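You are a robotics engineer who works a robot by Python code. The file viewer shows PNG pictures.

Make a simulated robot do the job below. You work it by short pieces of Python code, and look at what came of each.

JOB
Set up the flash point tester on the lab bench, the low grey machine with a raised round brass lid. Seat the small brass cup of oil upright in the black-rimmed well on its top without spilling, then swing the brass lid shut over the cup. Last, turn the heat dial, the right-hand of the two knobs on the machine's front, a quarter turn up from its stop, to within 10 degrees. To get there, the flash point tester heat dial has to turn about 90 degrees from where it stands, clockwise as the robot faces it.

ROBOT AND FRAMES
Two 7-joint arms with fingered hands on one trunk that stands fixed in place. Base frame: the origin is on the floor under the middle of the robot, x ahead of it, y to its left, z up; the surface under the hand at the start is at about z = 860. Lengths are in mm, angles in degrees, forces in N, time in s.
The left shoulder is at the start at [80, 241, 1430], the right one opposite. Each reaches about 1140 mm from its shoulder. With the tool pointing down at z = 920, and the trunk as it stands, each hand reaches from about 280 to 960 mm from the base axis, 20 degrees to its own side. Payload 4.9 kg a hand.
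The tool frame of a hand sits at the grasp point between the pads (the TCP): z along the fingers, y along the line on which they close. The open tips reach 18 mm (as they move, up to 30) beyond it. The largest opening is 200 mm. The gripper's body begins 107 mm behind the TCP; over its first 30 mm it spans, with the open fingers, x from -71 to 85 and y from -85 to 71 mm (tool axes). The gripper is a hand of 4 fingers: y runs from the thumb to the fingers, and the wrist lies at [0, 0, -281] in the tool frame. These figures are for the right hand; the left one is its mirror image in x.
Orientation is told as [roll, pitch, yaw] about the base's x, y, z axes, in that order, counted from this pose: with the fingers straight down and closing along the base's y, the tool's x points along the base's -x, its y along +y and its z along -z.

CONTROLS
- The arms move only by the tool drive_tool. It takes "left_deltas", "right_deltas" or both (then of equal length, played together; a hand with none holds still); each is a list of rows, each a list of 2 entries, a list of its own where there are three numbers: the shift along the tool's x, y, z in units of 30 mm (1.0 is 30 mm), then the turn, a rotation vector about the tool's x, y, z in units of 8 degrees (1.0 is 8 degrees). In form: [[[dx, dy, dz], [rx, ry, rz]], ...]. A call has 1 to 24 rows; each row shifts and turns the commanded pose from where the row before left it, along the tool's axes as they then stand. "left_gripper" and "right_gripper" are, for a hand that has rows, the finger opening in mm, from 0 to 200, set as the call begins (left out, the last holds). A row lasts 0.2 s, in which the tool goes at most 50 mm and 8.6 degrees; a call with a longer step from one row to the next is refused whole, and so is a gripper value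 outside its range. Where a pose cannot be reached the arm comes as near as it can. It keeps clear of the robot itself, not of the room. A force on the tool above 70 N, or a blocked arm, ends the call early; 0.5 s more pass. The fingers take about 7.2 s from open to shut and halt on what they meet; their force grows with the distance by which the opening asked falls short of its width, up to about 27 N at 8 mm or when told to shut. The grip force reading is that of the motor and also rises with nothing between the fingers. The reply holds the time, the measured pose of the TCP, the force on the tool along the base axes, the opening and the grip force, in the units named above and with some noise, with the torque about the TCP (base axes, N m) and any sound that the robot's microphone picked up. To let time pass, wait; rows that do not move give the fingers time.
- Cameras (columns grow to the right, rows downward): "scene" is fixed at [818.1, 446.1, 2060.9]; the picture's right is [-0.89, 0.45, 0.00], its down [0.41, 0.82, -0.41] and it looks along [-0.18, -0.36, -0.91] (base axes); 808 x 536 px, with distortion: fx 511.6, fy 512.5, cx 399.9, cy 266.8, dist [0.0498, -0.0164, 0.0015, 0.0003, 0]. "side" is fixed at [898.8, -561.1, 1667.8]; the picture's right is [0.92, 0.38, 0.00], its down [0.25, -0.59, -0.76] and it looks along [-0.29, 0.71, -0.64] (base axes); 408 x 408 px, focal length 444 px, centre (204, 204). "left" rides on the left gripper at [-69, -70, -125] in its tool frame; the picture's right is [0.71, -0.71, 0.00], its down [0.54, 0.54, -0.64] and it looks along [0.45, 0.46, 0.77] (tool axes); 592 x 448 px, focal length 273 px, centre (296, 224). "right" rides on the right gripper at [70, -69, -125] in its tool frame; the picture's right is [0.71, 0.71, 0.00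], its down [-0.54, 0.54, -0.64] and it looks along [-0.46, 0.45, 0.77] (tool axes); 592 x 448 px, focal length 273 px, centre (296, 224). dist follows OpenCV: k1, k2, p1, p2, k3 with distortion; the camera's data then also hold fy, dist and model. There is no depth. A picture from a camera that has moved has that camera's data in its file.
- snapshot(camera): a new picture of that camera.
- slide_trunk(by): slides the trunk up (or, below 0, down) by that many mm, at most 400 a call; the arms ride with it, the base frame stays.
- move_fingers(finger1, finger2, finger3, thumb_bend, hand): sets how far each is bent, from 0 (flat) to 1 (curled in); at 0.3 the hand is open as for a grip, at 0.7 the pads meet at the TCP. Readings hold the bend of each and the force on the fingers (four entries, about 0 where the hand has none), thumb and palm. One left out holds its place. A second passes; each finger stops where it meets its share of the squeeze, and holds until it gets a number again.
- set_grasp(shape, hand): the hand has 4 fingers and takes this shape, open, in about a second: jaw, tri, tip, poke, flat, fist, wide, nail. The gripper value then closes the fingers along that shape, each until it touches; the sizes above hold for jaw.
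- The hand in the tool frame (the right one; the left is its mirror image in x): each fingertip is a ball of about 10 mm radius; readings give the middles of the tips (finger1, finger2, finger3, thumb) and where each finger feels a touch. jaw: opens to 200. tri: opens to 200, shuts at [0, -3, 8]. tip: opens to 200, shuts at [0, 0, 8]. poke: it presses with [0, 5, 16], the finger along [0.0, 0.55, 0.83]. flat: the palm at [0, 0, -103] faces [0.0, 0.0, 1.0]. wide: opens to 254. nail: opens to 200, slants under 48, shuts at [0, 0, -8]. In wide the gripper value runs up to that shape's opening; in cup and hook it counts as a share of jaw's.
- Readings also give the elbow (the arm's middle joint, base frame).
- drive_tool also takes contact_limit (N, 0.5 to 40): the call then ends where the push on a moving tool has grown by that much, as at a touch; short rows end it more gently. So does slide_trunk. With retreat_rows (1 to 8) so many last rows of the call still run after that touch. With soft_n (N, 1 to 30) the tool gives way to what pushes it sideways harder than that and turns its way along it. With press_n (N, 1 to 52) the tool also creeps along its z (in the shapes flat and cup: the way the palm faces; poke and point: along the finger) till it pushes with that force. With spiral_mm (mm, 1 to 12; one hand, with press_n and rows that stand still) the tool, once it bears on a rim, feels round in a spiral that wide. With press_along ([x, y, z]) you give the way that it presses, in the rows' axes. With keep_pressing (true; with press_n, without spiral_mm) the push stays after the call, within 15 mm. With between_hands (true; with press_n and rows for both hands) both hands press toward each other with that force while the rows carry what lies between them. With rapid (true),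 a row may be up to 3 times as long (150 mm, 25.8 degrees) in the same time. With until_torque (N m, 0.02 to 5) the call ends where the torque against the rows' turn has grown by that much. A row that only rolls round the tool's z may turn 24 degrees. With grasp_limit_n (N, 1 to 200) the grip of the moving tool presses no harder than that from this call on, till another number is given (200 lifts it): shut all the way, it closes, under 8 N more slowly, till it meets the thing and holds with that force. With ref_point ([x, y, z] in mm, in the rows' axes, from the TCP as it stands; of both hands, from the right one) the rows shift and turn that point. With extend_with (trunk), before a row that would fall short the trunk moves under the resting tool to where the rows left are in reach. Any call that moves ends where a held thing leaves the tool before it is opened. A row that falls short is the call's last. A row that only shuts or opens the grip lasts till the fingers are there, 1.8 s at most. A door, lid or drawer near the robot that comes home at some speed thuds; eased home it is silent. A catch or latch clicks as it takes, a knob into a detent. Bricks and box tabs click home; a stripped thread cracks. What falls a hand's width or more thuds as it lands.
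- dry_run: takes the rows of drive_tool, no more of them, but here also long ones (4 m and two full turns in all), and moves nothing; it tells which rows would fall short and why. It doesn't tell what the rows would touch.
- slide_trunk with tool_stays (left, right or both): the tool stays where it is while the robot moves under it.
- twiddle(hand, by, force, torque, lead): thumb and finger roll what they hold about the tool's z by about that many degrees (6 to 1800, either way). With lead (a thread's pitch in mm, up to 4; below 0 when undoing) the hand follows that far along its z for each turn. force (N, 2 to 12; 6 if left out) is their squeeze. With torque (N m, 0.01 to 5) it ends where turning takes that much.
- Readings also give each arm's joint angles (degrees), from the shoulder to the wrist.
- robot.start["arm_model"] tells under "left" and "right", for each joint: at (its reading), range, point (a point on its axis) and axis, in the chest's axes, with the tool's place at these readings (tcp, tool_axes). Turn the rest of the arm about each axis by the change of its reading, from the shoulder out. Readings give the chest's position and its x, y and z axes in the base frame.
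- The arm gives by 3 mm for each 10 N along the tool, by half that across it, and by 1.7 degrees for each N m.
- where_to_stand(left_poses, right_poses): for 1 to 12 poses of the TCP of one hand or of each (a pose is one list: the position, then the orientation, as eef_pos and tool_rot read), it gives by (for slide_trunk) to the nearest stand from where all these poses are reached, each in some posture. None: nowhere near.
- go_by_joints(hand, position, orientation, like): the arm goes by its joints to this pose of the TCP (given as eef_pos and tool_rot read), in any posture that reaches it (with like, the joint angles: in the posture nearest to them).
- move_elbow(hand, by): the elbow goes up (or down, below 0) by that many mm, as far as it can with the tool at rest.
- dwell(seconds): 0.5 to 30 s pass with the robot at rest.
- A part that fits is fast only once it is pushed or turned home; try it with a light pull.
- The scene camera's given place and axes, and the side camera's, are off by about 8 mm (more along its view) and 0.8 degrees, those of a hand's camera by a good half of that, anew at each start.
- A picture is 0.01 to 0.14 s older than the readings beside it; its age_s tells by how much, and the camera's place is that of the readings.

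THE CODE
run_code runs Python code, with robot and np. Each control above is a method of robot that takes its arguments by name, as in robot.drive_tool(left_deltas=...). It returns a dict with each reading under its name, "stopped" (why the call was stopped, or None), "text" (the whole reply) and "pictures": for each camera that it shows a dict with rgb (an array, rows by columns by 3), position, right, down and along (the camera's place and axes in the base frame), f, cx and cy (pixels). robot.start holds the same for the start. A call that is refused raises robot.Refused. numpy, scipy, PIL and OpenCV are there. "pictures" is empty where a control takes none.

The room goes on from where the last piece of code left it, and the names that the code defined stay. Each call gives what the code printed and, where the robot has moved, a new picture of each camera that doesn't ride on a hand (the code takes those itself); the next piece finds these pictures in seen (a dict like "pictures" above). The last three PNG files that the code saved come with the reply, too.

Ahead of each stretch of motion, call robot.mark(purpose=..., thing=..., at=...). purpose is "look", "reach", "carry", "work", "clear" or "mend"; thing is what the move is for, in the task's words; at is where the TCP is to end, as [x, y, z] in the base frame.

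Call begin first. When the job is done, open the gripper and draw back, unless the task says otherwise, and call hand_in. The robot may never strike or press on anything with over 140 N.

Request:
begin()

```text
The code runs in /workdir/runs/start0.
t: 0.0
left_eef_pos: [425.8, 614.1, 1319.1]
left_tool_rot: [-0.2, 0.1, 0.0]
left_ft_force: [-0.5, -0.4, -0.2]
left_wrist_torque: [0.03, -0.01, 0.01]
left_finger_gap: 199.6
left_grasp_force: 0.1
left_shape: jaw
left_bend: [0.3, 0.3, 0.3, 0.3]
left_finger forces: [0.0, 0.1, 0.0, 0.1, 0.1, 0.1]
left_fingertips: [[-109.8, 0.2, 8.3], [-0.9, 109.7, 8.6], [109.2, 0.0, 7.9], [0.3, -110.2, 7.3]]
left_joint angles: [-9.4, 105.3, 77.4, 115.2, -109.0, -94.5, -18.2]
left_elbow: [508.5, 213.2, 1557.1]
right_eef_pos: [702.4, -216.1, 1428.5]
right_tool_rot: [0.1, 0.1, 0.0]
right_ft_force: [0.8, 0.2, -0.3]
right_wrist_torque: [-0.02, 0.0, -0.01]
right_finger_gap: 200.0
right_grasp_force: 0.0
right_shape: jaw
right_bend: [0.3, 0.3, 0.3, 0.3]
right_finger forces: [0.0, 0.0, 0.0, 0.1, 0.0, 0.0]
right_fingertips: [[109.5, 0.1, 8.3], [-0.4, 109.9, 7.4], [-108.9, 0.2, 8.3], [0.1, -110.1, 8.1]]
right_joint angles: [-47.4, 110.8, 75.8, 87.9, 69.3, 104.0, 44.3]
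right_elbow: [389.7, 38.4, 1595.2]
trunk travel left (down, up): [-447.0, 393.0]
chest position: [6.1, 2.0, 1430.2]
chest axes: [[1.0, 0.0004, -0.0048], [-0.0004, 1.0, -0.0016], [0.0048, 0.0016, 1.0]]
at 0 s; pictures: scene, side
```

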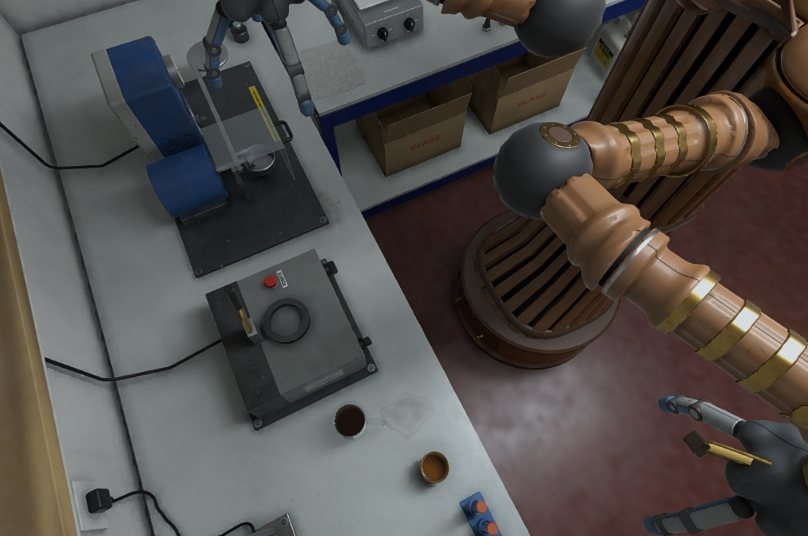

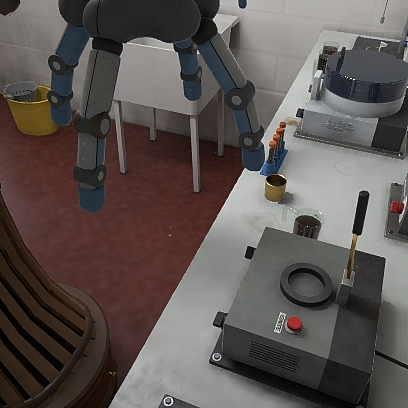

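```python
from PIL import Image
import cv2, json
print(robot.start.keys())
for k,v in robot.start['pictures'].items():
    print(k,{a:b for a,b in v.items() if a!='rgb'})
print(robot.start['arm_model'])
P={}
for c in ['scene','side','left','right']:
    r=robot.snapshot(camera=c)
    P[c]=r['pictures'][c]
    print(c,{a:b for a,b in P[c].items() if a!='rgb'})
def crop(p,box,s,name):
    im=Image.fromarray(p['rgb'] if isinstance(p,dict) else p).crop(box)
    im=im.resize((int(im.width*s),int(im.height*s)),Image.LANCZOS); im.save(name)
crop(P['scene'],(190,230,510,520),4,'a.png')
crop(P['side'],(190,160,408,408),5,'b.png')
Image.fromarray(np.hstack([P['left']['rgb'],P['right']['rgb']])).save('c.png')
```

```text
dict_keys(['stopped', 'text', 't', 'left_eef_pos', 'left_tool_rot', 'left_ft_force', 'left_wrist_torque', 'left_finger_gap', 'left_grasp_force', 'left_shape', 'left_bend', 'left_finger forces', 'left_fingertips', 'left_joint angles', 'left_elbow', 'right_eef_pos', 'right_tool_rot', 'right_ft_force', 'right_wrist_torque', 'right_finger_gap', 'right_grasp_force', 'right_shape', 'right_bend', 'right_finger forces', 'right_fingertips', 'right_joint angles', 'right_elbow', 'trunk travel left (down, up)', 'chest position', 'chest axes', 'pictures', 'arm_model'])
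scene {'position': array([ 818.1,  446.1, 2060.9]), 'right': array([-0.8939,  0.4482,  0.    ]), 'down': array([ 0.4091,  0.8161, -0.4082]), 'along': array([-0.183 , -0.3649, -0.9129]), 'f': 511.6, 'cx': 399.9, 'cy': 266.8, 'fy': 512.5, 'dist': array([ 0.0498, -0.0164,  0.0015,  0.0003,  0.    ]), 'model': 'radial', 'age_s': 0.028}
right {'position': array([ 635.4, -285.7, 1551.8]), 'right': array([-0.7081,  0.7061, -0.0009]), 'down': array([0.5409, 0.5433, 0.642 ]), 'along': array([ 0.4537,  0.4541, -0.7667]), 'f': 273.1, 'cx': 296.0, 'cy': 224.0, 'age_s': 0.051}
left {'position': array([ 496.7,  547. , 1443.6]), 'right': array([-0.7064, -0.7078,  0.0024]), 'down': array([-0.5413,  0.5423,  0.6425]), 'along': array([-0.456 ,  0.4526, -0.7662]), 'f': 273.1, 'cx': 296.0, 'cy': 224.0, 'age_s': 0.048}
side {'position': array([ 898.8, -561.1, 1667.8]), 'right': array([0.9236, 0.3833, 0.    ]), 'down': array([ 0.2469, -0.595 , -0.7649]), 'along': array([-0.2932,  0.7065, -0.6442]), 'f': 443.9, 'cx': 204.0, 'cy': 204.0, 'age_s': 0.024}
{'left': {'at': [-9.42, 105.31, 77.38, 115.17, -109.02, -94.54, -18.21], 'range': [[-107.0, 107.0], [-66.0, 124.0], [-147.0, 147.0], [2.0, 147.0], [-164.0, 164.0], [-115.0, 115.0], [-172.0, 172.0]], 'point': [[72.5, 238.5, 111.2], [73.1, 238.7, 0.9], [200.6, 217.5, 36.9], [502.2, 208.2, 129.7], [498.4, 344.4, 153.9], [410.8, 610.2, 175.9], [411.4, 610.3, 105.9]], 'axis': [[-0.0048, -0.0016, 1.0], [-0.1636, -0.9865, -0.0023], [-0.9502, 0.1582, -0.2684], [-0.2944, -0.1748, 0.9395], [0.3121, -0.9468, -0.0784], [0.9499, 0.3124, 0.0089], [-0.0087, -0.0021, 1.0]], 'slides': [False, False, False, False, False, False, False], 'tcp': [413.2, 610.8, -104.8], 'tool_axes': [[-1.0, 0.0001, -0.0087], [0.0001, 1.0, 0.0021], [0.0087, 0.0021, -1.0]]}, 'right': {'at':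 [-47.43, 110.82, 75.75, 87.87, 69.26, 103.95, 44.31], 'range': [[-107.0, 107.0], [-66.0, 124.0], [-147.0, 147.0], [2.0, 147.0], [-164.0, 164.0], [-115.0, 115.0], [-172.0, 172.0]], 'point': [[72.5, -243.3, 110.4], [73.1, -243.2, 0.1], [157.7, -150.9, 48.4], [382.1, 34.6, 170.5], [496.6, -27.6, 217.5], [686.5, -222.5, 286.3], [687.1, -222.3, 216.3]], 'axis': [[0.0048, 0.0016, -1.0], [0.7364, -0.6765, 0.0025], [0.6306, 0.6878, 0.3596], [0.4187, 0.0886, -0.9038], [0.6765, -0.6944, 0.2453], [0.7149, 0.6992, 0.0079], [0.0086, 0.0024, -1.0]], 'slides': [False, False, False, False, False, False, False], 'tcp': [688.9, -221.8, 5.6], 'tool_axes': [[-1.0, -0.0009, -0.0087], [-0.001, 1.0, 0.0024], [0.0086, 0.0024, -1.0]]}}
scene {'position': array([ 818.1,  446.1, 2060.9]), 'right': array([-0.8939,  0.4482,  0.    ]), 'down': array([ 0.4091,  0.8161, -0.4082]), 'along': array([-0.183 , -0.3649, -0.9129]), 'f': 511.6, 'cx': 399.9, 'cy': 266.8, 'fy': 512.5, 'dist': array([ 0.0498, -0.0164,  0.0015,  0.0003,  0.    ]), 'model': 'radial', 'age_s': 0.028}
side {'position': array([ 898.8, -561.1, 1667.8]), 'right': array([0.9236, 0.3833, 0.    ]), 'down': array([ 0.2469, -0.595 , -0.7649]), 'along': array([-0.2932,  0.7065, -0.6442]), 'f': 443.9, 'cx': 204.0, 'cy': 204.0, 'age_s': 0.024}
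left {'position': array([ 496.7,  547. , 1443.6]), 'right': array([-0.7064, -0.7078,  0.0024]), 'down': array([-0.5413,  0.5423,  0.6425]), 'along': array([-0.456 ,  0.4526, -0.7662]), 'f': 273.1, 'cx': 296.0, 'cy': 224.0, 'age_s': 0.048}
right {'position': array([ 635.4, -285.7, 1551.8]), 'right': array([-0.7081,  0.7061, -0.0009]), 'down': array([0.5409, 0.5433, 0.642 ]), 'along': array([ 0.4537,  0.4541, -0.7667]), 'f': 273.1, 'cx': 296.0, 'cy': 224.0, 'age_s': 0.051}
at 0 s; pictures: a.png, b.png, c.png
```

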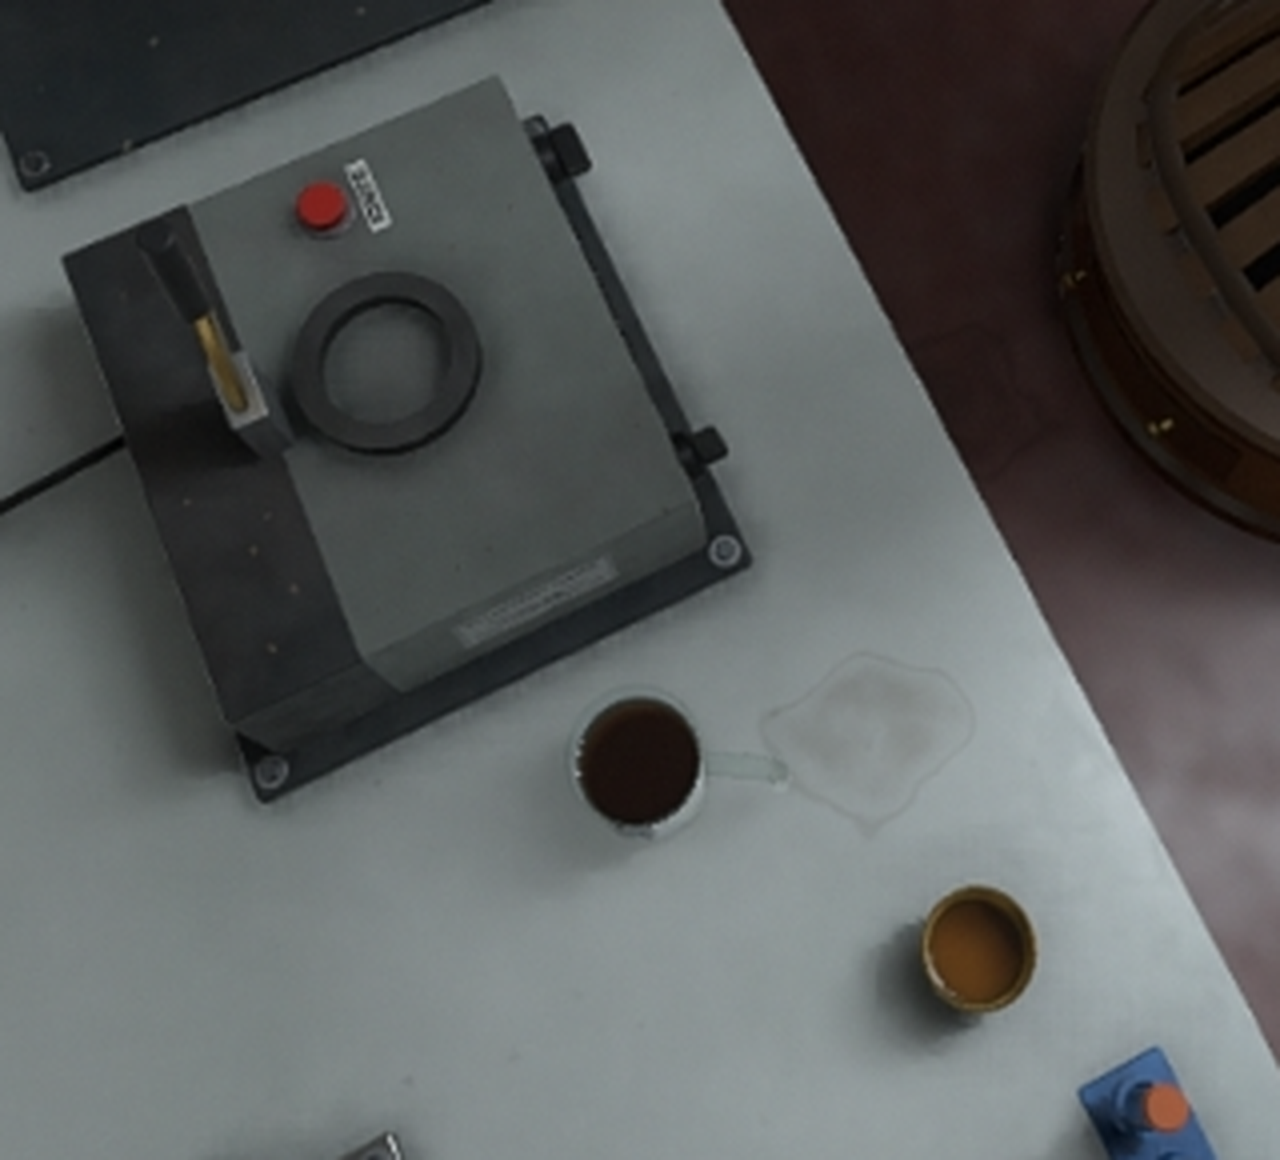

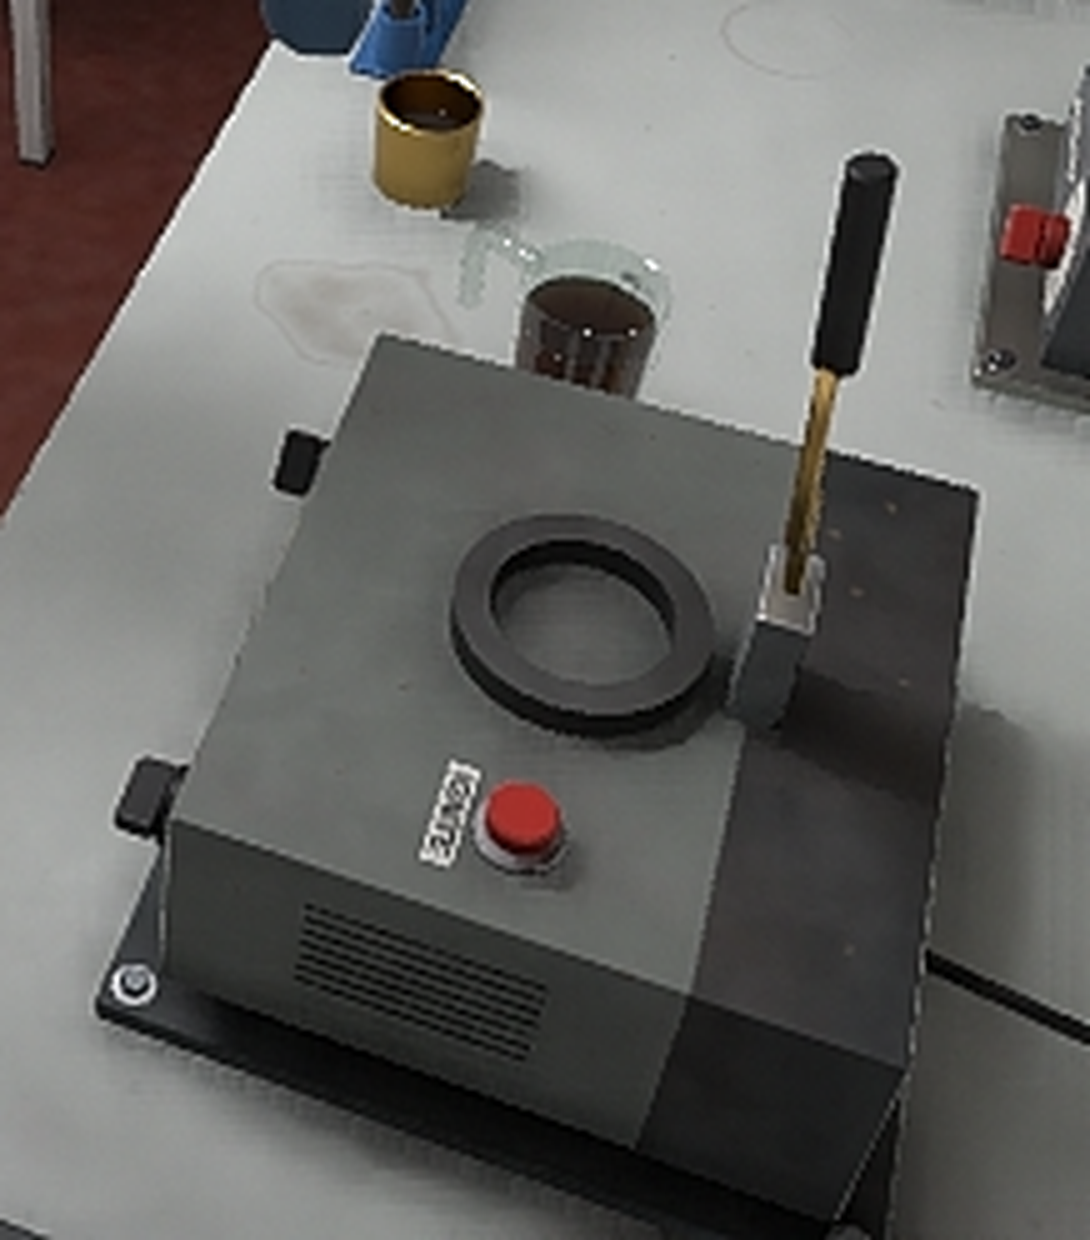

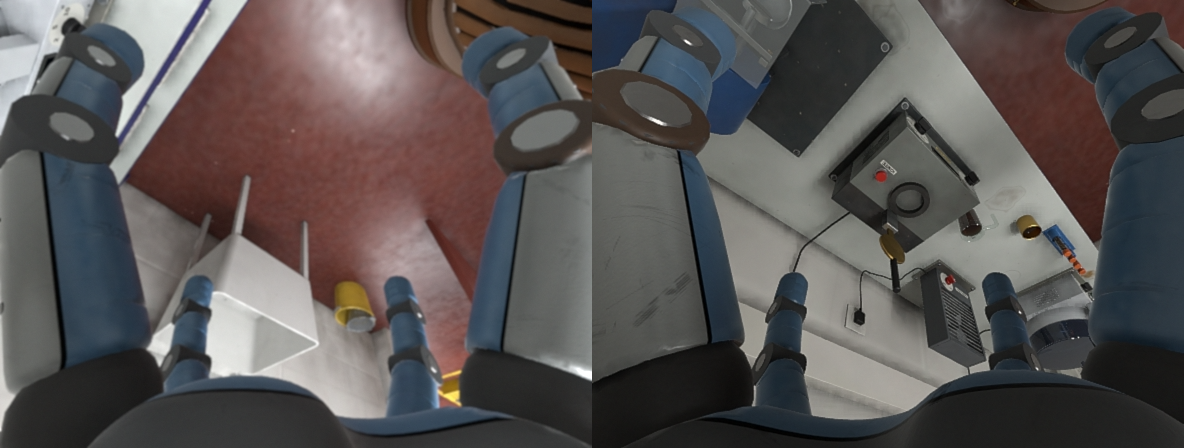

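```python
def snap(c,n=6):
    ims=[];ps=[]
    for i in range(n):
        p=robot.snapshot(camera=c)['pictures'][c]; ims.append(p['rgb'].astype(float)); ps.append(p)
    p=dict(p); p['rgb']=np.clip(np.mean(ims,0),0,255).astype(np.uint8)
    for k in ['position','right','down','along']:
        p[k]=np.mean([q[k] for q in ps],0)
    return p
for c in ['scene','side','right']: P[c]=snap(c,8)
def ray(p,u,v):
    if 'dist' in p:
        K=np.array([[p['f'],0,p['cx']],[0,p['fy'],p['cy']],[0,0,1]])
        x,y=cv2.undistortPoints(np.array([[[u,v]]],float),K,np.array(p['dist']))[0,0]
    else: x,y=(u-p['cx'])/p['f'],(v-p['cy'])/p['f']
    d=x*p['right']+y*p['down']+p['along']; return np.array(p['position']),d/np.linalg.norm(d)
def proj(p,X):
    X=np.atleast_2d(X).astype(float)-p['position']
    c=np.stack([X@p['right'],X@p['down'],X@p['along']],1)
    if 'dist' in p:
        K=np.array([[p['f'],0,p['cx']],[0,p['fy'],p['cy']],[0,0,1]])
        return cv2.projectPoints(c,np.zeros(3),np.zeros(3),K,np.array(p['dist']))[0][:,0]
    return np.stack([c[:,0]/c[:,2]*p['f']+p['cx'],c[:,1]/c[:,2]*p['f']+p['cy']],1)
def onz(p,u,v,z):
    o,d=ray(p,u,v); return o+d*(z-o[2])/d[2]
def tri(obs):
    A=np.zeros((3,3));b=np.zeros(3)
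    rs=[ray(*o) for o in obs]
    for o,d in rs:
        M=np.eye(3)-np.outer(d,d);A+=M;b+=M@o
    X=np.linalg.solve(A,b)
    return X,[round(float(np.linalg.norm(np.cross(X-o,d))),1) for o,d in rs]
from PIL import ImageDraw
def gcrop(p,box,s,name,step=10,gamma=1.0,pts=None,lines=None):
    a=p['rgb'] if isinstance(p,dict) else p
    a=(255*(a/255.)**gamma).astype(np.uint8)
    im=Image.fromarray(a).crop(box); im=im.resize((int(im.width*s),int(im.height*s)),Image.BICUBIC)
    d=ImageDraw.Draw(im)
    for u in range((box[0]//step+1)*step,box[2],step):
        x=(u-box[0])*s; d.line([(x,0),(x,8)],fill=(255,255,0)); d.text((x+2,8),str(u),fill=(255,255,0))
    for v in range((box[1]//step+1)*step,box[3],step):
        y=(v-box[1])*s; d.line([(0,y),(8,y)],fill=(255,255,0)); d.text((10,y-4),str(v),fill=(255,255,0))
    if pts is not None:
        for u,v in pts:
            x,y=(u-box[0])*s,(v-box[1])*s; d.ellipse([x-1.5,y-1.5,x+1.5,y+1.5],fill=(0,255,0))
    if lines is not None:
        for L in lines:
            d.line([((u-box[0])*s,(v-box[1])*s) for u,v in L],fill=(0,255,255))
    if name: im.save(name)
    return im
gcrop(P['right'],(225,85,475,305),5,'a.png',gamma=0.7)
gcrop(P['scene'],(195,240,395,440),6,'b.png',gamma=0.7)
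gcrop(P['side'],(200,165,408,408),5,'c.png',gamma=0.7)
print(P['right']['position'])
```

```text
[ 635.4 -285.7 1551.8]
at 0 s; pictures: a.png, b.png, c.png
```

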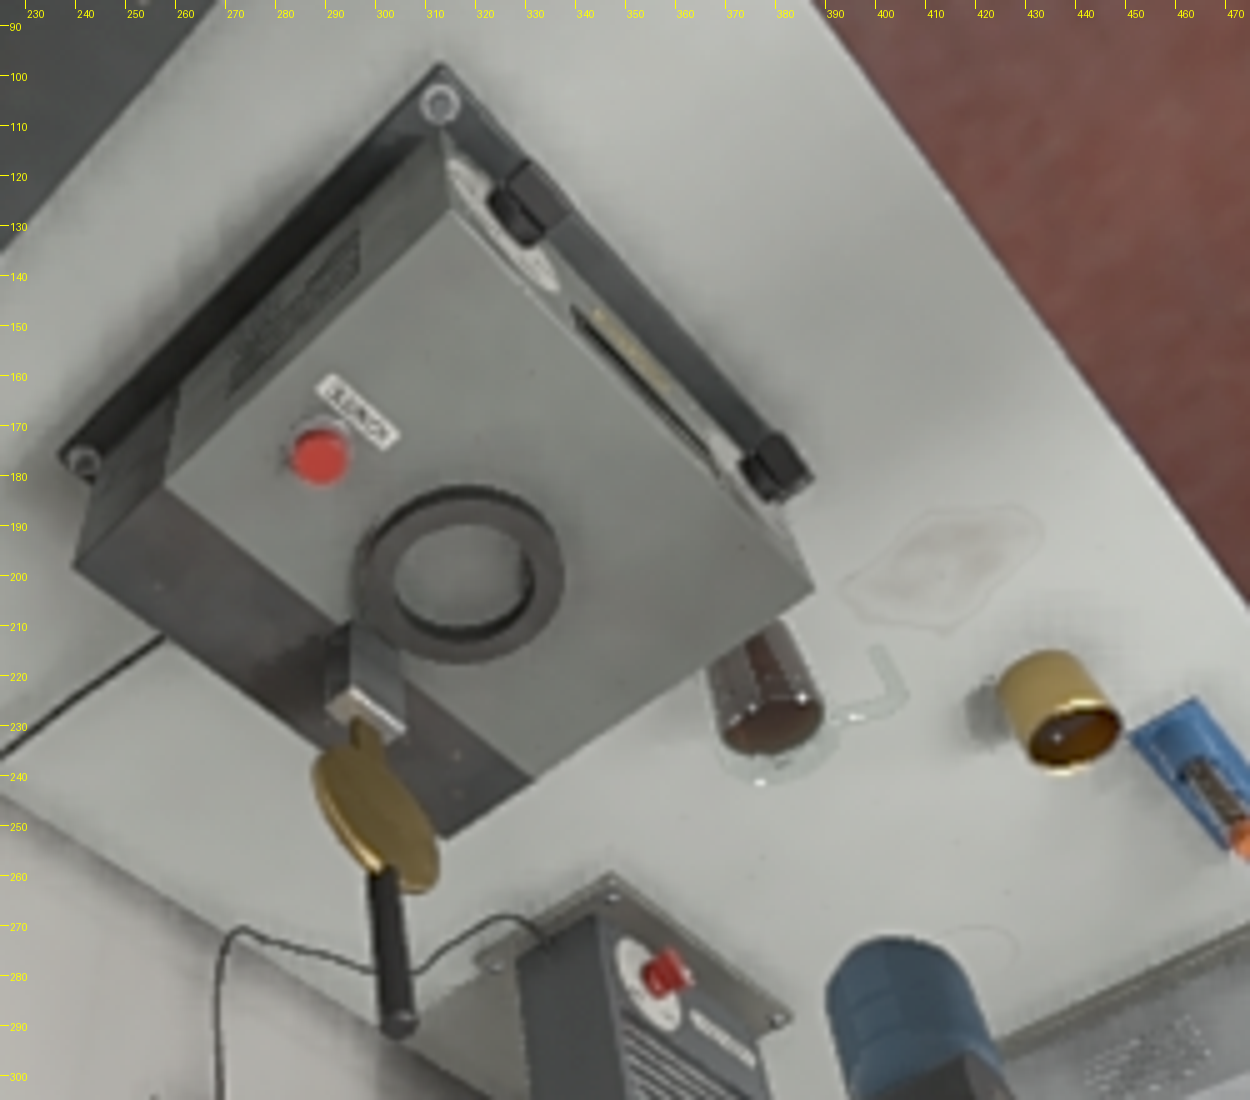

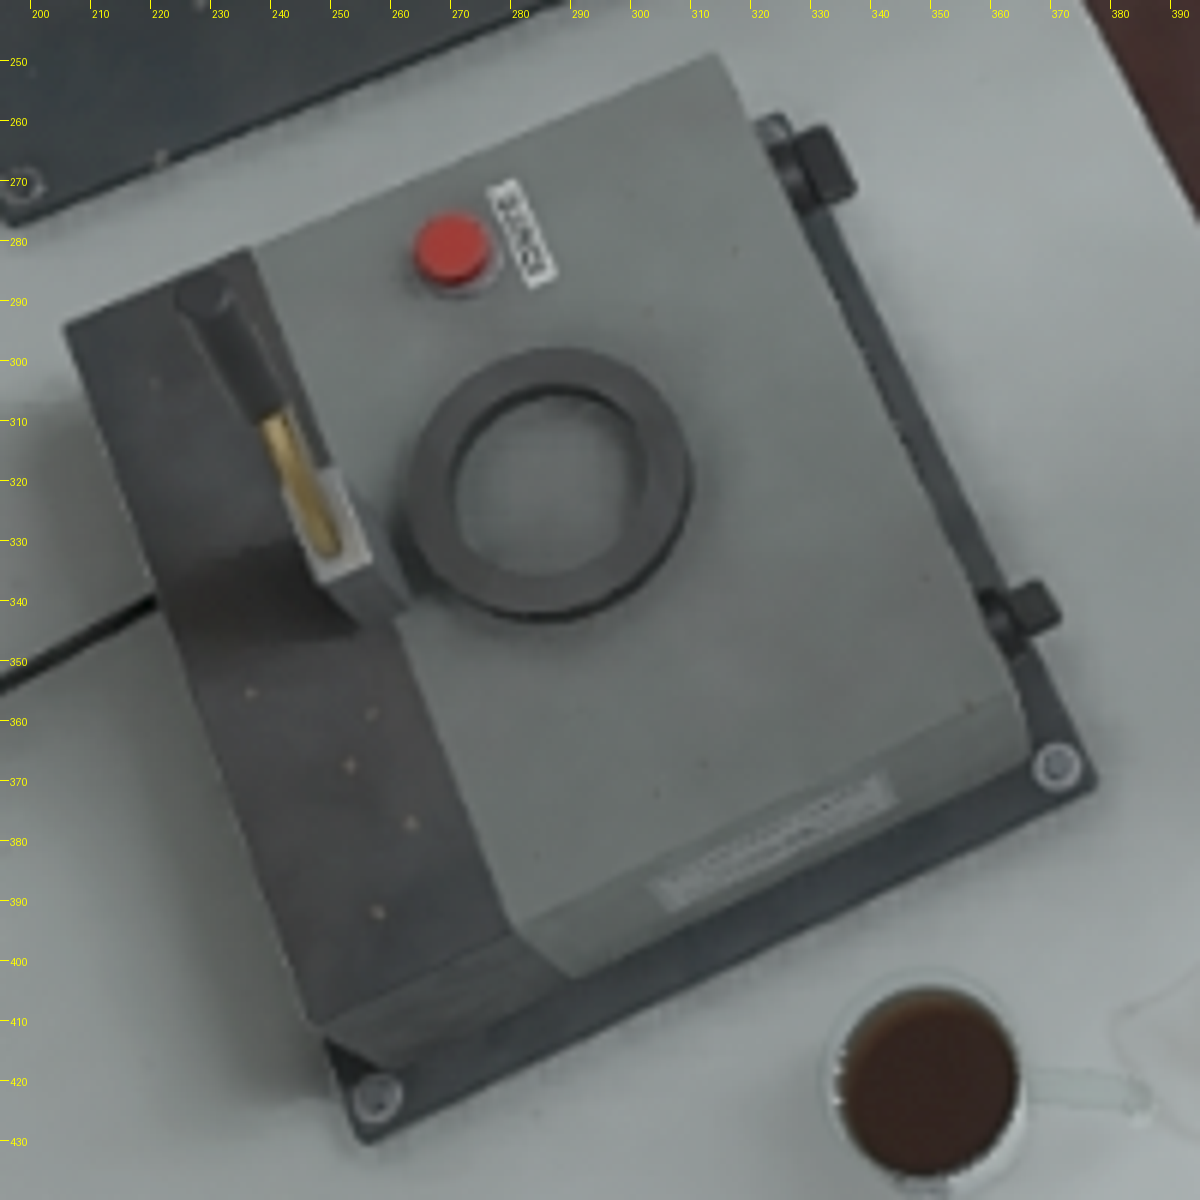

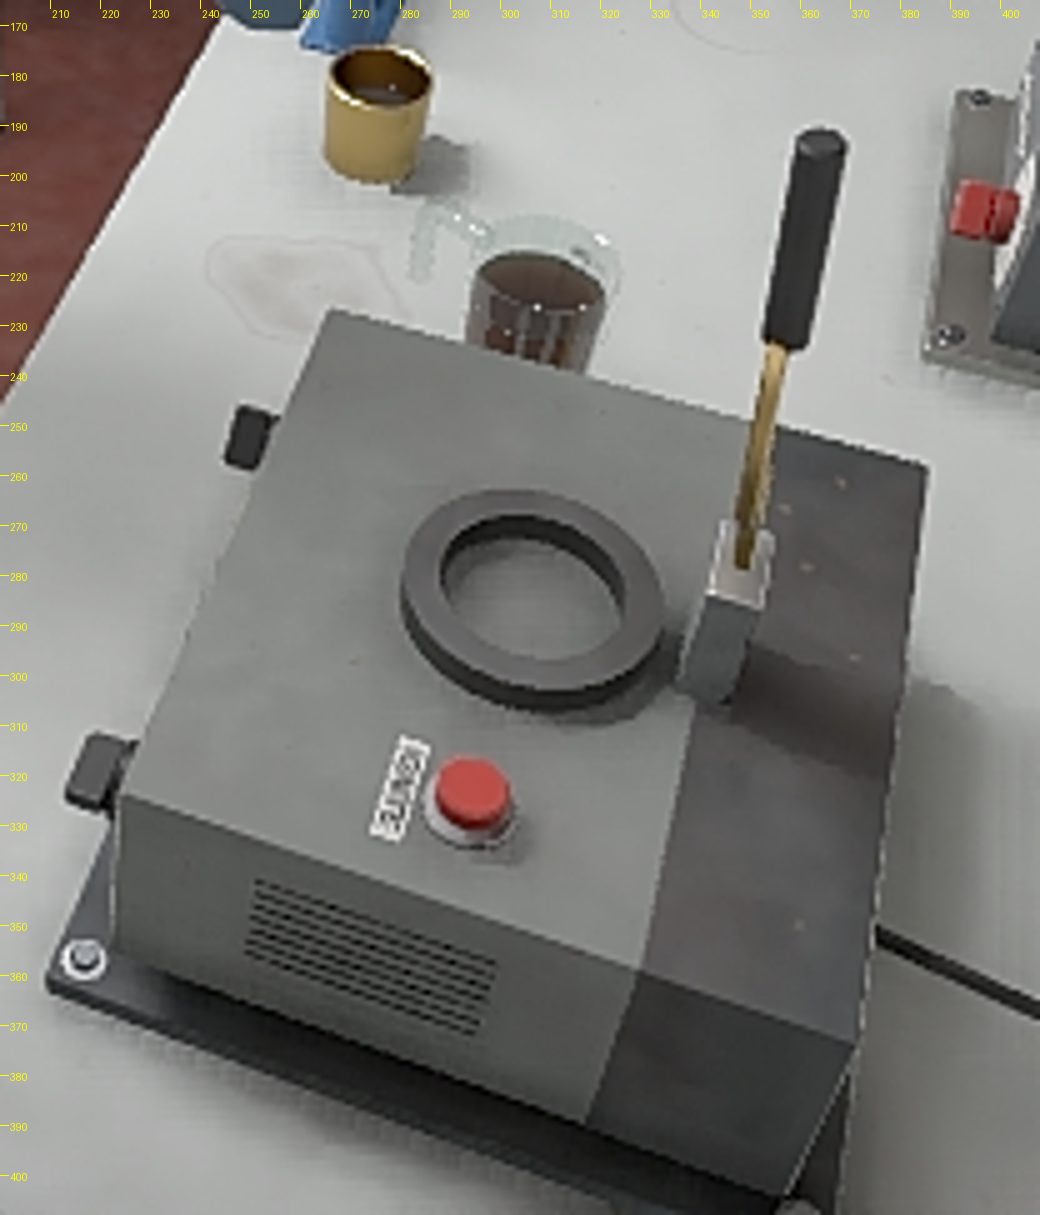

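```python
O={
'FR':{'right':(315.2,127),'scene':(314.3,248.7),'side':(224.2,323.6)},
'FL':{'right':(387.8,202.8),'scene':(364.5,355.3),'side':(266.2,226.8)},
'BR':{'right':(239.8,198.4),'scene':(205.5,294.5),'side':(371.2,374.2)},
'BL':{'right':(314.2,252.8),'scene':(246.8,411),'side':(385.8,258.4)},
'red':{'right':(289,176.6),'scene':(270,281),'side':(294.6,323)},
'ring':{'right':(317.5,201),'scene':(286.5,320),'side':(306.6,282.6)},
'htop':{'right':(304.8,289.6),'scene':(228.7,289.7),'side':(364.2,194)},
'cup':{'right':(439.6,232.6),'scene':(435,467),'side':(276.2,180.2)},
'bR':{'right':(258,182.6),'scene':(236.7,281.2),'side':(327.6,359)},
'bL':{'right':(332,240.8),'scene':(280.8,394.5)},
'boltFR':{'right':(313,105.8),'side':(216.8,356.4)},
}
for k,o in O.items():
    X,e=tri([(P[c],*uv) for c,uv in o.items()]); print(k,X.round(1),e)
from scipy.spatial.transform import Rotation as Rot, Slerp
R0=np.diag([-1.,1,-1])
def rpy2R(r): return Rot.from_euler('xyz',r,degrees=True).as_matrix()@R0
def R2rpy(R): return Rot.from_matrix(R@R0.T).as_euler('xyz',degrees=True)
S=robot.start
def tips(r,h): return np.array(r[h+'_eef_pos'])+np.array(r[h+'_fingertips'])@rpy2R(r[h+'_tool_rot']).T
tr,tl=tips(S,'right'),tips(S,'left')
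print(tr,tl)
print(proj(P['scene'],tr),proj(P['scene'],tl),proj(P['side'],tr))
gcrop(P['scene'],(190,0,370,130),6,'a.png',gamma=0.6,pts=proj(P['scene'],tr))
gcrop(P['scene'],(630,380,808,536),6,'b.png',gamma=0.6,pts=proj(P['scene'],tl))
gcrop(P['side'],(40,60,280,230),5,'c.png',gamma=0.7,pts=proj(P['side'],tr))
```

```text
FR [ 755.8 -111.8  991.4] [1.6, 5.0, 4.0]
FL [755.6 165.6 985.9] [1.2, 7.1, 7.4]
BR [1011.3 -111.9  992. ] [3.9, 8.4, 4.8]
BL [1012.4  165.2  989.4] [3.3, 10.5, 7.5]
red [ 873.3  -73.6 1005.7] [2.7, 7.1, 4.5]
ring [ 873.6   25.8 1002.9] [2.4, 7.5, 5.5]
htop [ 927.2   26.  1238.5] [3.8, 8.2, 4.8]
cup [717.4 424.7 923.9] [1.7, 10.1, 11.0]
bR [ 940.8 -111.4  994.1] [2.9, 6.8, 5.2]
bL [946.5 165.3 985.8] [4.6, 4.6]
boltFR [ 744.7 -121.6  894.2] [1.8, 1.8]
[[ 592.88568088 -215.98551393 1420.39131327]
 [ 702.78741875 -106.18725196 1421.29113571]
 [ 811.28534854 -215.88551408 1420.01030809]
 [ 702.28552763 -326.18569515 1420.20803885]] [[ 535.58534541  614.27102637 1310.60772802]
 [ 426.68432057  723.76931207 1310.11557082]
 [ 316.58637831  614.07242385 1311.39065002]
 [ 425.48793101  503.87518962 1312.18524839]]
[[343.21882034  46.07826129]
 [307.85759411 115.71125399]
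 [218.60199308  91.07261454]
 [258.52182902  24.039734  ]] [[653.76845691 521.42282371]
 [782.17292867 568.43932964]
 [784.83783677 442.43492813]
 [666.67377321 403.29771052]] [[ 68.67700843 121.47836307]
 [198.49391982  96.24730939]
 [257.25832559 165.23896055]
 [ 98.02250137 205.26264431]]
at 0 s; pictures: a.png, b.png, c.png
```

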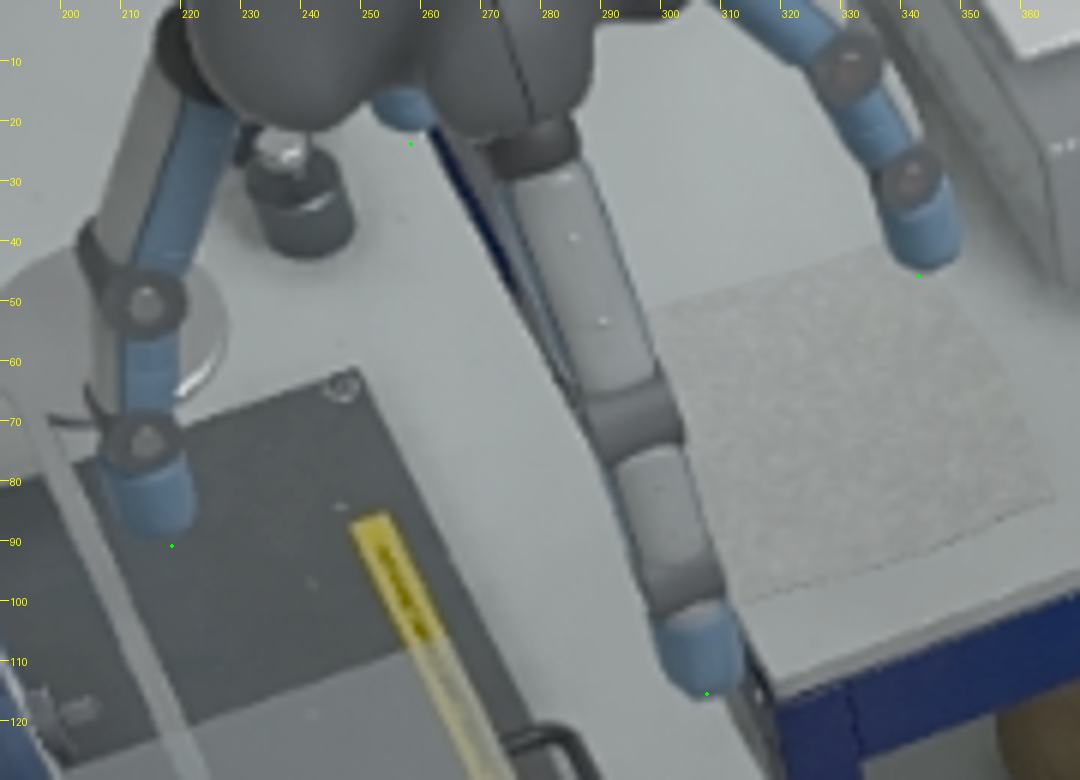

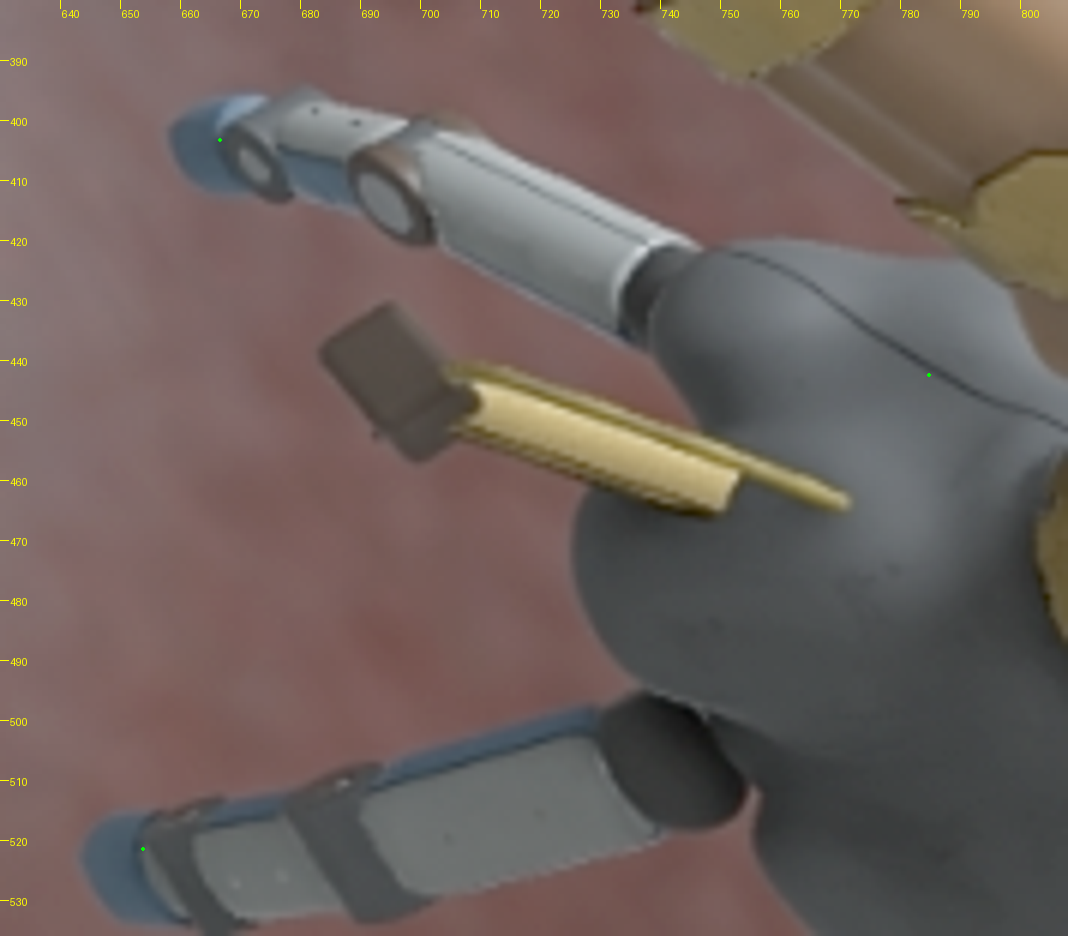

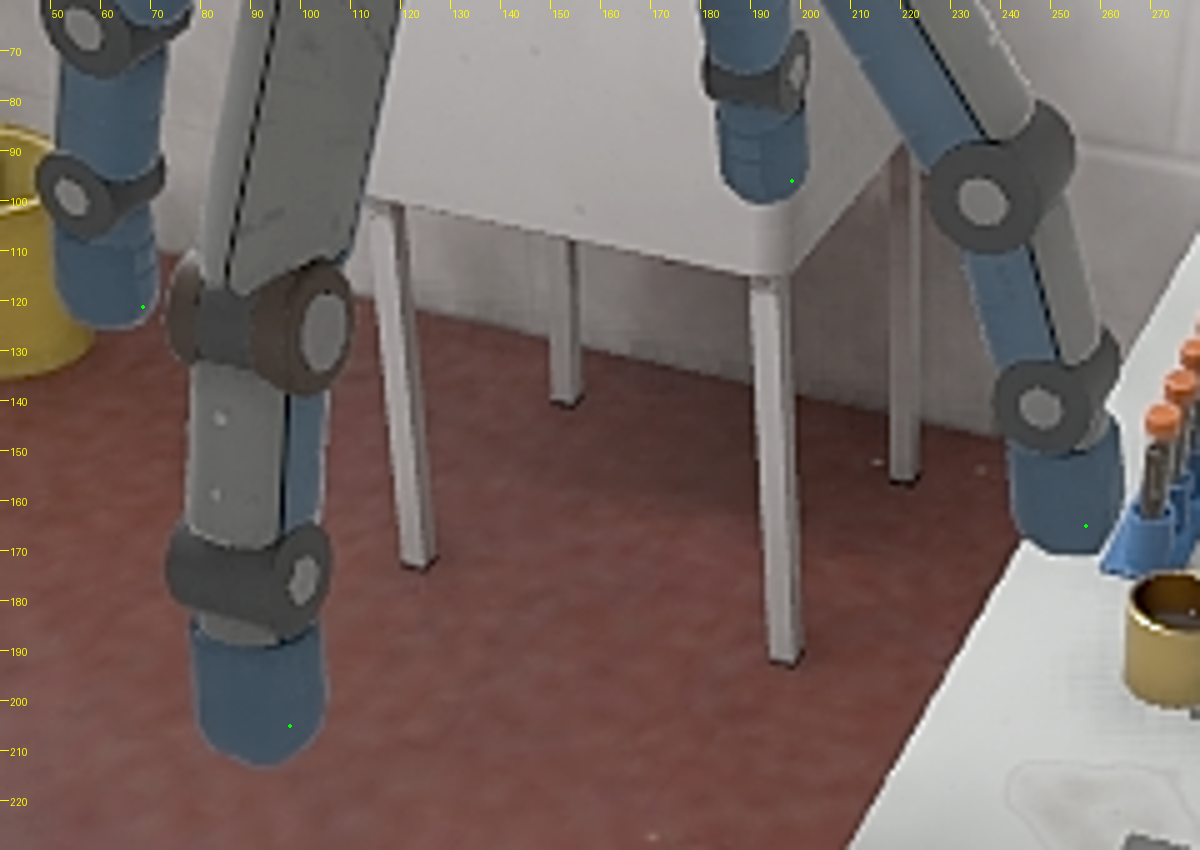

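```python
P['left']=snap('left',6)
def circ(c,r,n=(0,0,1),N=48):
    n=np.array(n,float);n/=np.linalg.norm(n);a=np.cross(n,[0.3,0.5,0.81]);a/=np.linalg.norm(a);b=np.cross(n,a)
    t=np.linspace(0,2*np.pi,N+1)[:,None]; return np.array(c)+r*(np.cos(t)*a+np.sin(t)*b)
def ballo(p,c,r=10): return proj(p,circ(c,r,np.array(c)-p['position']))
gcrop(P['right'],(160,250,450,350),4.5,'a.png',gamma=0.7,pts=proj(P['right'],tr),lines=[ballo(P['right'],t) for t in tr])
gcrop(P['left'],(160,250,450,350),4.5,'b.png',gamma=0.7,pts=proj(P['left'],tl),lines=[ballo(P['left'],t) for t in tl])
print(proj(P['right'],tr),proj(P['left'],tl))
i1=gcrop(P['left'],(0,0,592,160),2.2,None,step=20,gamma=0.7,pts=proj(P['left'],tl),lines=[ballo(P['left'],t) for t in tl])
i2=gcrop(P['right'],(0,0,592,160),2.2,None,step=20,gamma=0.7,pts=proj(P['right'],tr),lines=[ballo(P['right'],t) for t in tr])
Image.fromarray(np.vstack([np.array(i1),np.array(i2)])).save('c.png')
```

```text
[[487.80810443  56.24650967]
 [397.89442385 288.6120893 ]
 [199.46544074 286.26337033]
 [112.49382367  53.87772741]] [[116.33278883  57.16914981]
 [199.13299014 285.19350908]
 [397.48093019 286.49776042]
 [489.48052559  57.52822433]]
at 0 s; pictures: a.png, b.png, c.png
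```

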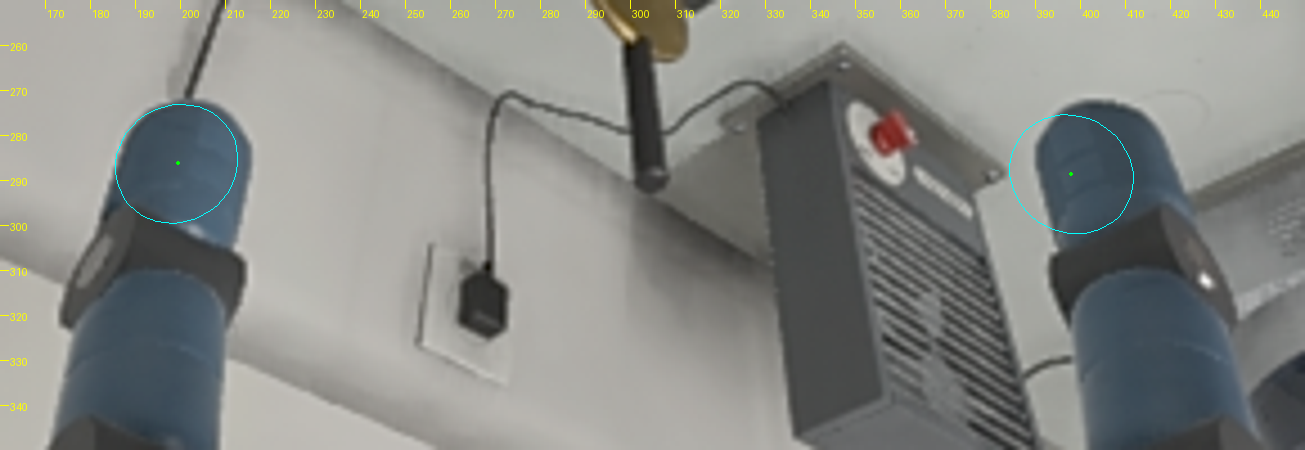

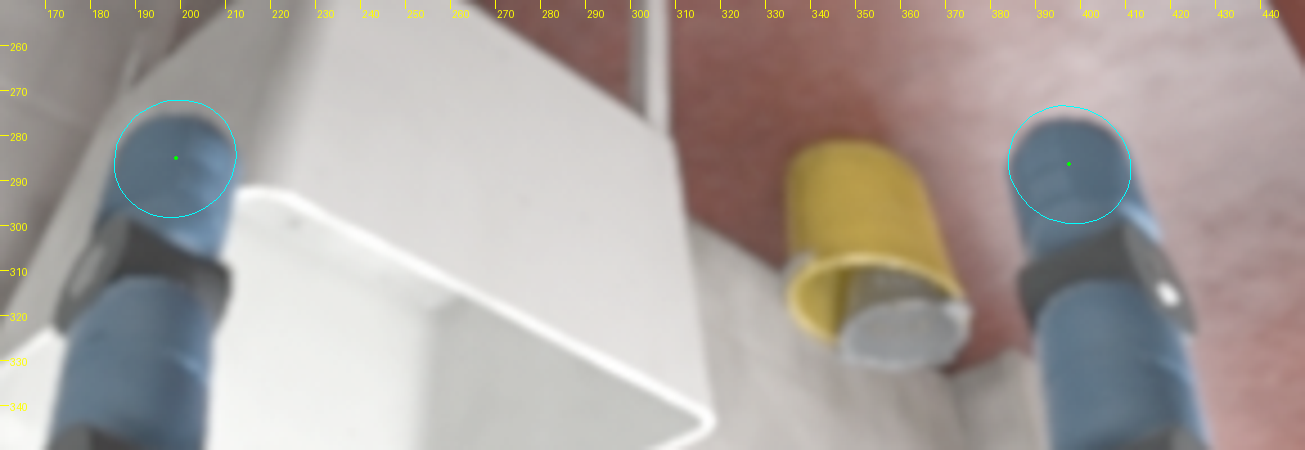

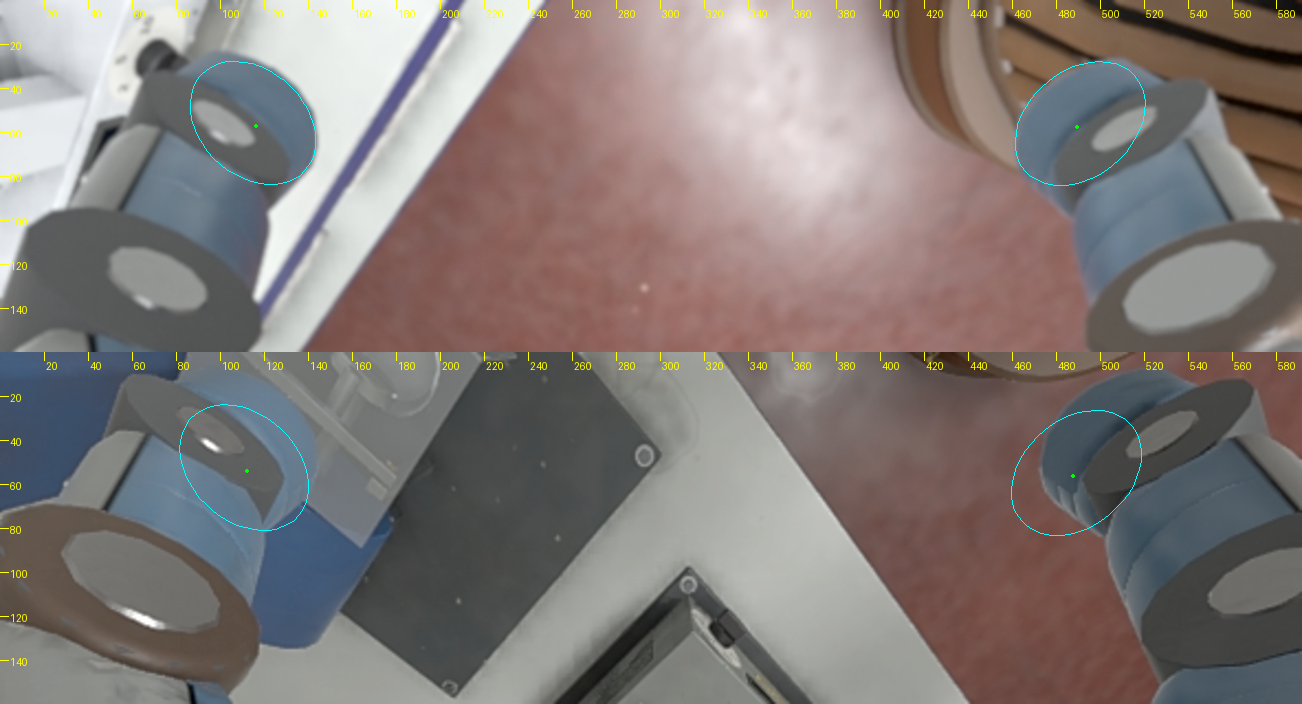

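```python
from scipy.optimize import least_squares
CAMS=['scene','side','right','left']
for c in CAMS: P[c]['cam']=c
corr={c:np.zeros(6) for c in CAMS}
def fix(p,cr=None):
    v=(cr or corr)[p['cam']]
    M=np.stack([p['right'],p['down'],p['along']],1)
    U,_,Vt=np.linalg.svd(M);M=U@Vt
    q=dict(p); q['position']=p['position']+M@v[:3]
    M2=M@Rot.from_rotvec(np.radians(v[3:])).as_matrix()
    q['right'],q['down'],q['along']=M2.T
    return q
nomR=np.array([[110,0,8],[0,110,8],[-110,0,8],[0,-110,8.]])*[0.997,0.997,1]
tr=np.array(S['right_eef_pos'])+nomR@rpy2R(S['right_tool_rot']).T
tl=np.array(S['left_eef_pos'])+(nomR*[-1,1,1])@rpy2R(S['left_tool_rot']).T
KN=[('scene',tr[0],(343.7,38.7),1.2),('scene',tr[1],(307,109),1.2),('scene',tr[2],(215.5,83),1.2),('scene',tr[3],(257.5,15.5),1.5),
('scene',tl[0],(652,523.5),1.5),('scene',tl[3],(666,404),1.5),
('side',tr[0],(61,116),1.5),('side',tr[1],(192.5,92),1.5),('side',tr[2],(253.3,159.5),1.5),('side',tr[3],(92,200),1.5),
('right',tr[0],(504,39),4),('right',tr[1],(404.5,286),1.5),('right',tr[2],(201,286),1.5),('right',tr[3],(113,38),4),
('left',tl[0],(115,55.5),4),('left',tl[1],(198.3,288.3),1.5),('left',tl[2],(397.5,289),1.5),('left',tl[3],(491,57),4)]
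def BA(extra=None,verbose=True):
    names=list(O)
    X0=np.array([tri([(fix(P[c]),*uv[:2]) for c,uv in O[k].items()])[0] for k in names])
    def f(x):
        cr={c:x[6*i:6*i+6] for i,c in enumerate(CAMS)}
        X=dict(zip(names,x[24:].reshape(-1,3)))
        Q={k:fix(p,cr) for k,p in P.items()}
        r=[]
        for c in CAMS:
            s=1 if c in('scene','side') else .55
            r+=list(cr[c]/(np.array([5,5,8,.5,.5,.5])*s))
        for k in names:
            for c,uv in O[k].items(): r+=list((proj(Q[c],X[k])[0]-uv[:2])/(uv[2] if len(uv)>2 else 0.5))
        for c,Y,uv,s in KN: r+=list((proj(Q[c],Y)[0]-uv)/s)
        zs=[X[k][2] for k in ['FR','FL','BR','BL']]; r+=list((np.array(zs)-np.mean(zs))/0.5)
        if extra: r+=list(extra(X))
        return np.array(r)
    s=least_squares(f,np.r_[np.concatenate([corr[c] for c in CAMS]),X0.ravel()],loss='soft_l1',f_scale=2)
    for i,c in enumerate(CAMS): corr[c]=s.x[6*i:6*i+6]
    X=dict(zip(names,s.x[24:].reshape(-1,3)))
    if verbose:
        print('cost',s.cost,len(s.fun))
        for c in CAMS: print(c,corr[c].round(2))
        for k in names: print(k,X[k].round(1),[(c,(proj(fix(P[c]),X[k])[0]-uv[:2]).round(1).tolist()) for c,uv in O[k].items()])
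    return X
X=BA()
gcrop(P['scene'],(405,440,465,500),14,'a.png',step=5,gamma=0.7)
gcrop(P['side'],(250,160,310,220),14,'b.png',step=5,gamma=0.8)
gcrop(P['right'],(410,200,470,260),14,'c.png',step=5,gamma=0.8)
```

```text
cost 13.786970999317152 126
scene [ 0.97  0.4  10.06 -0.37  0.11 -0.6 ]
side [-0.04  3.35  2.06 -0.19  0.75  0.07]
right [-3.51  2.86  4.39  0.14  0.12  0.18]
left [ 0.13 -0.83  1.88  0.05  0.05 -0.09]
FR [ 760.8 -105.8  977.3] [('right', [-0.0, -0.2]), ('scene', [-0.0, 0.2]), ('side', [0.1, -0.0])]
FL [760.7 172.4 977. ] [('right', [0.5, 0.1]), ('scene', [-0.5, -0.2]), ('side', [-0.0, -0.3])]
BR [1019.1 -106.4  977.3] [('right', [-0.2, 0.1]), ('scene', [0.2, 0.1]), ('side', [-0.0, 0.0])]
BL [1019.9  172.4  977.3] [('right', [-0.3, 0.2]), ('scene', [0.3, 0.2]), ('side', [-0.1, 0.3])]
red [879.4 -67.5 992.4] [('right', [-0.1, 0.1]), ('scene', [0.1, -0.0]), ('side', [-0.0, 0.1])]
ring [879.6  32.6 991.1] [('right', [0.2, 0.4]), ('scene', [-0.1, -0.0]), ('side', [-0.2, 0.3])]
htop [ 933.1   31.7 1230.3] [('right', [-0.2, 0.1]), ('scene', [0.4, -0.0]), ('side', [0.1, 0.0])]
cup [722.5 432.3 915.1] [('right', [0.2, -0.2]), ('scene', [-0.1, 0.0]), ('side', [0.1, -0.0])]
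bR [ 947.6 -106.1  979. ] [('right', [-0.2, -1.0]), ('scene', [-0.1, 0.1]), ('side', [0.3, -0.4])]
bL [947.8 171.7 978.2] [('right', [0.2, -0.1]), ('scene', [-0.2, -0.0])]
boltFR [ 752.2 -114.1  874.5] [('right', [0.0, 0.0]), ('side', [-0.0, 0.0])]
at 0 s; pictures: a.png, b.png, c.png
```

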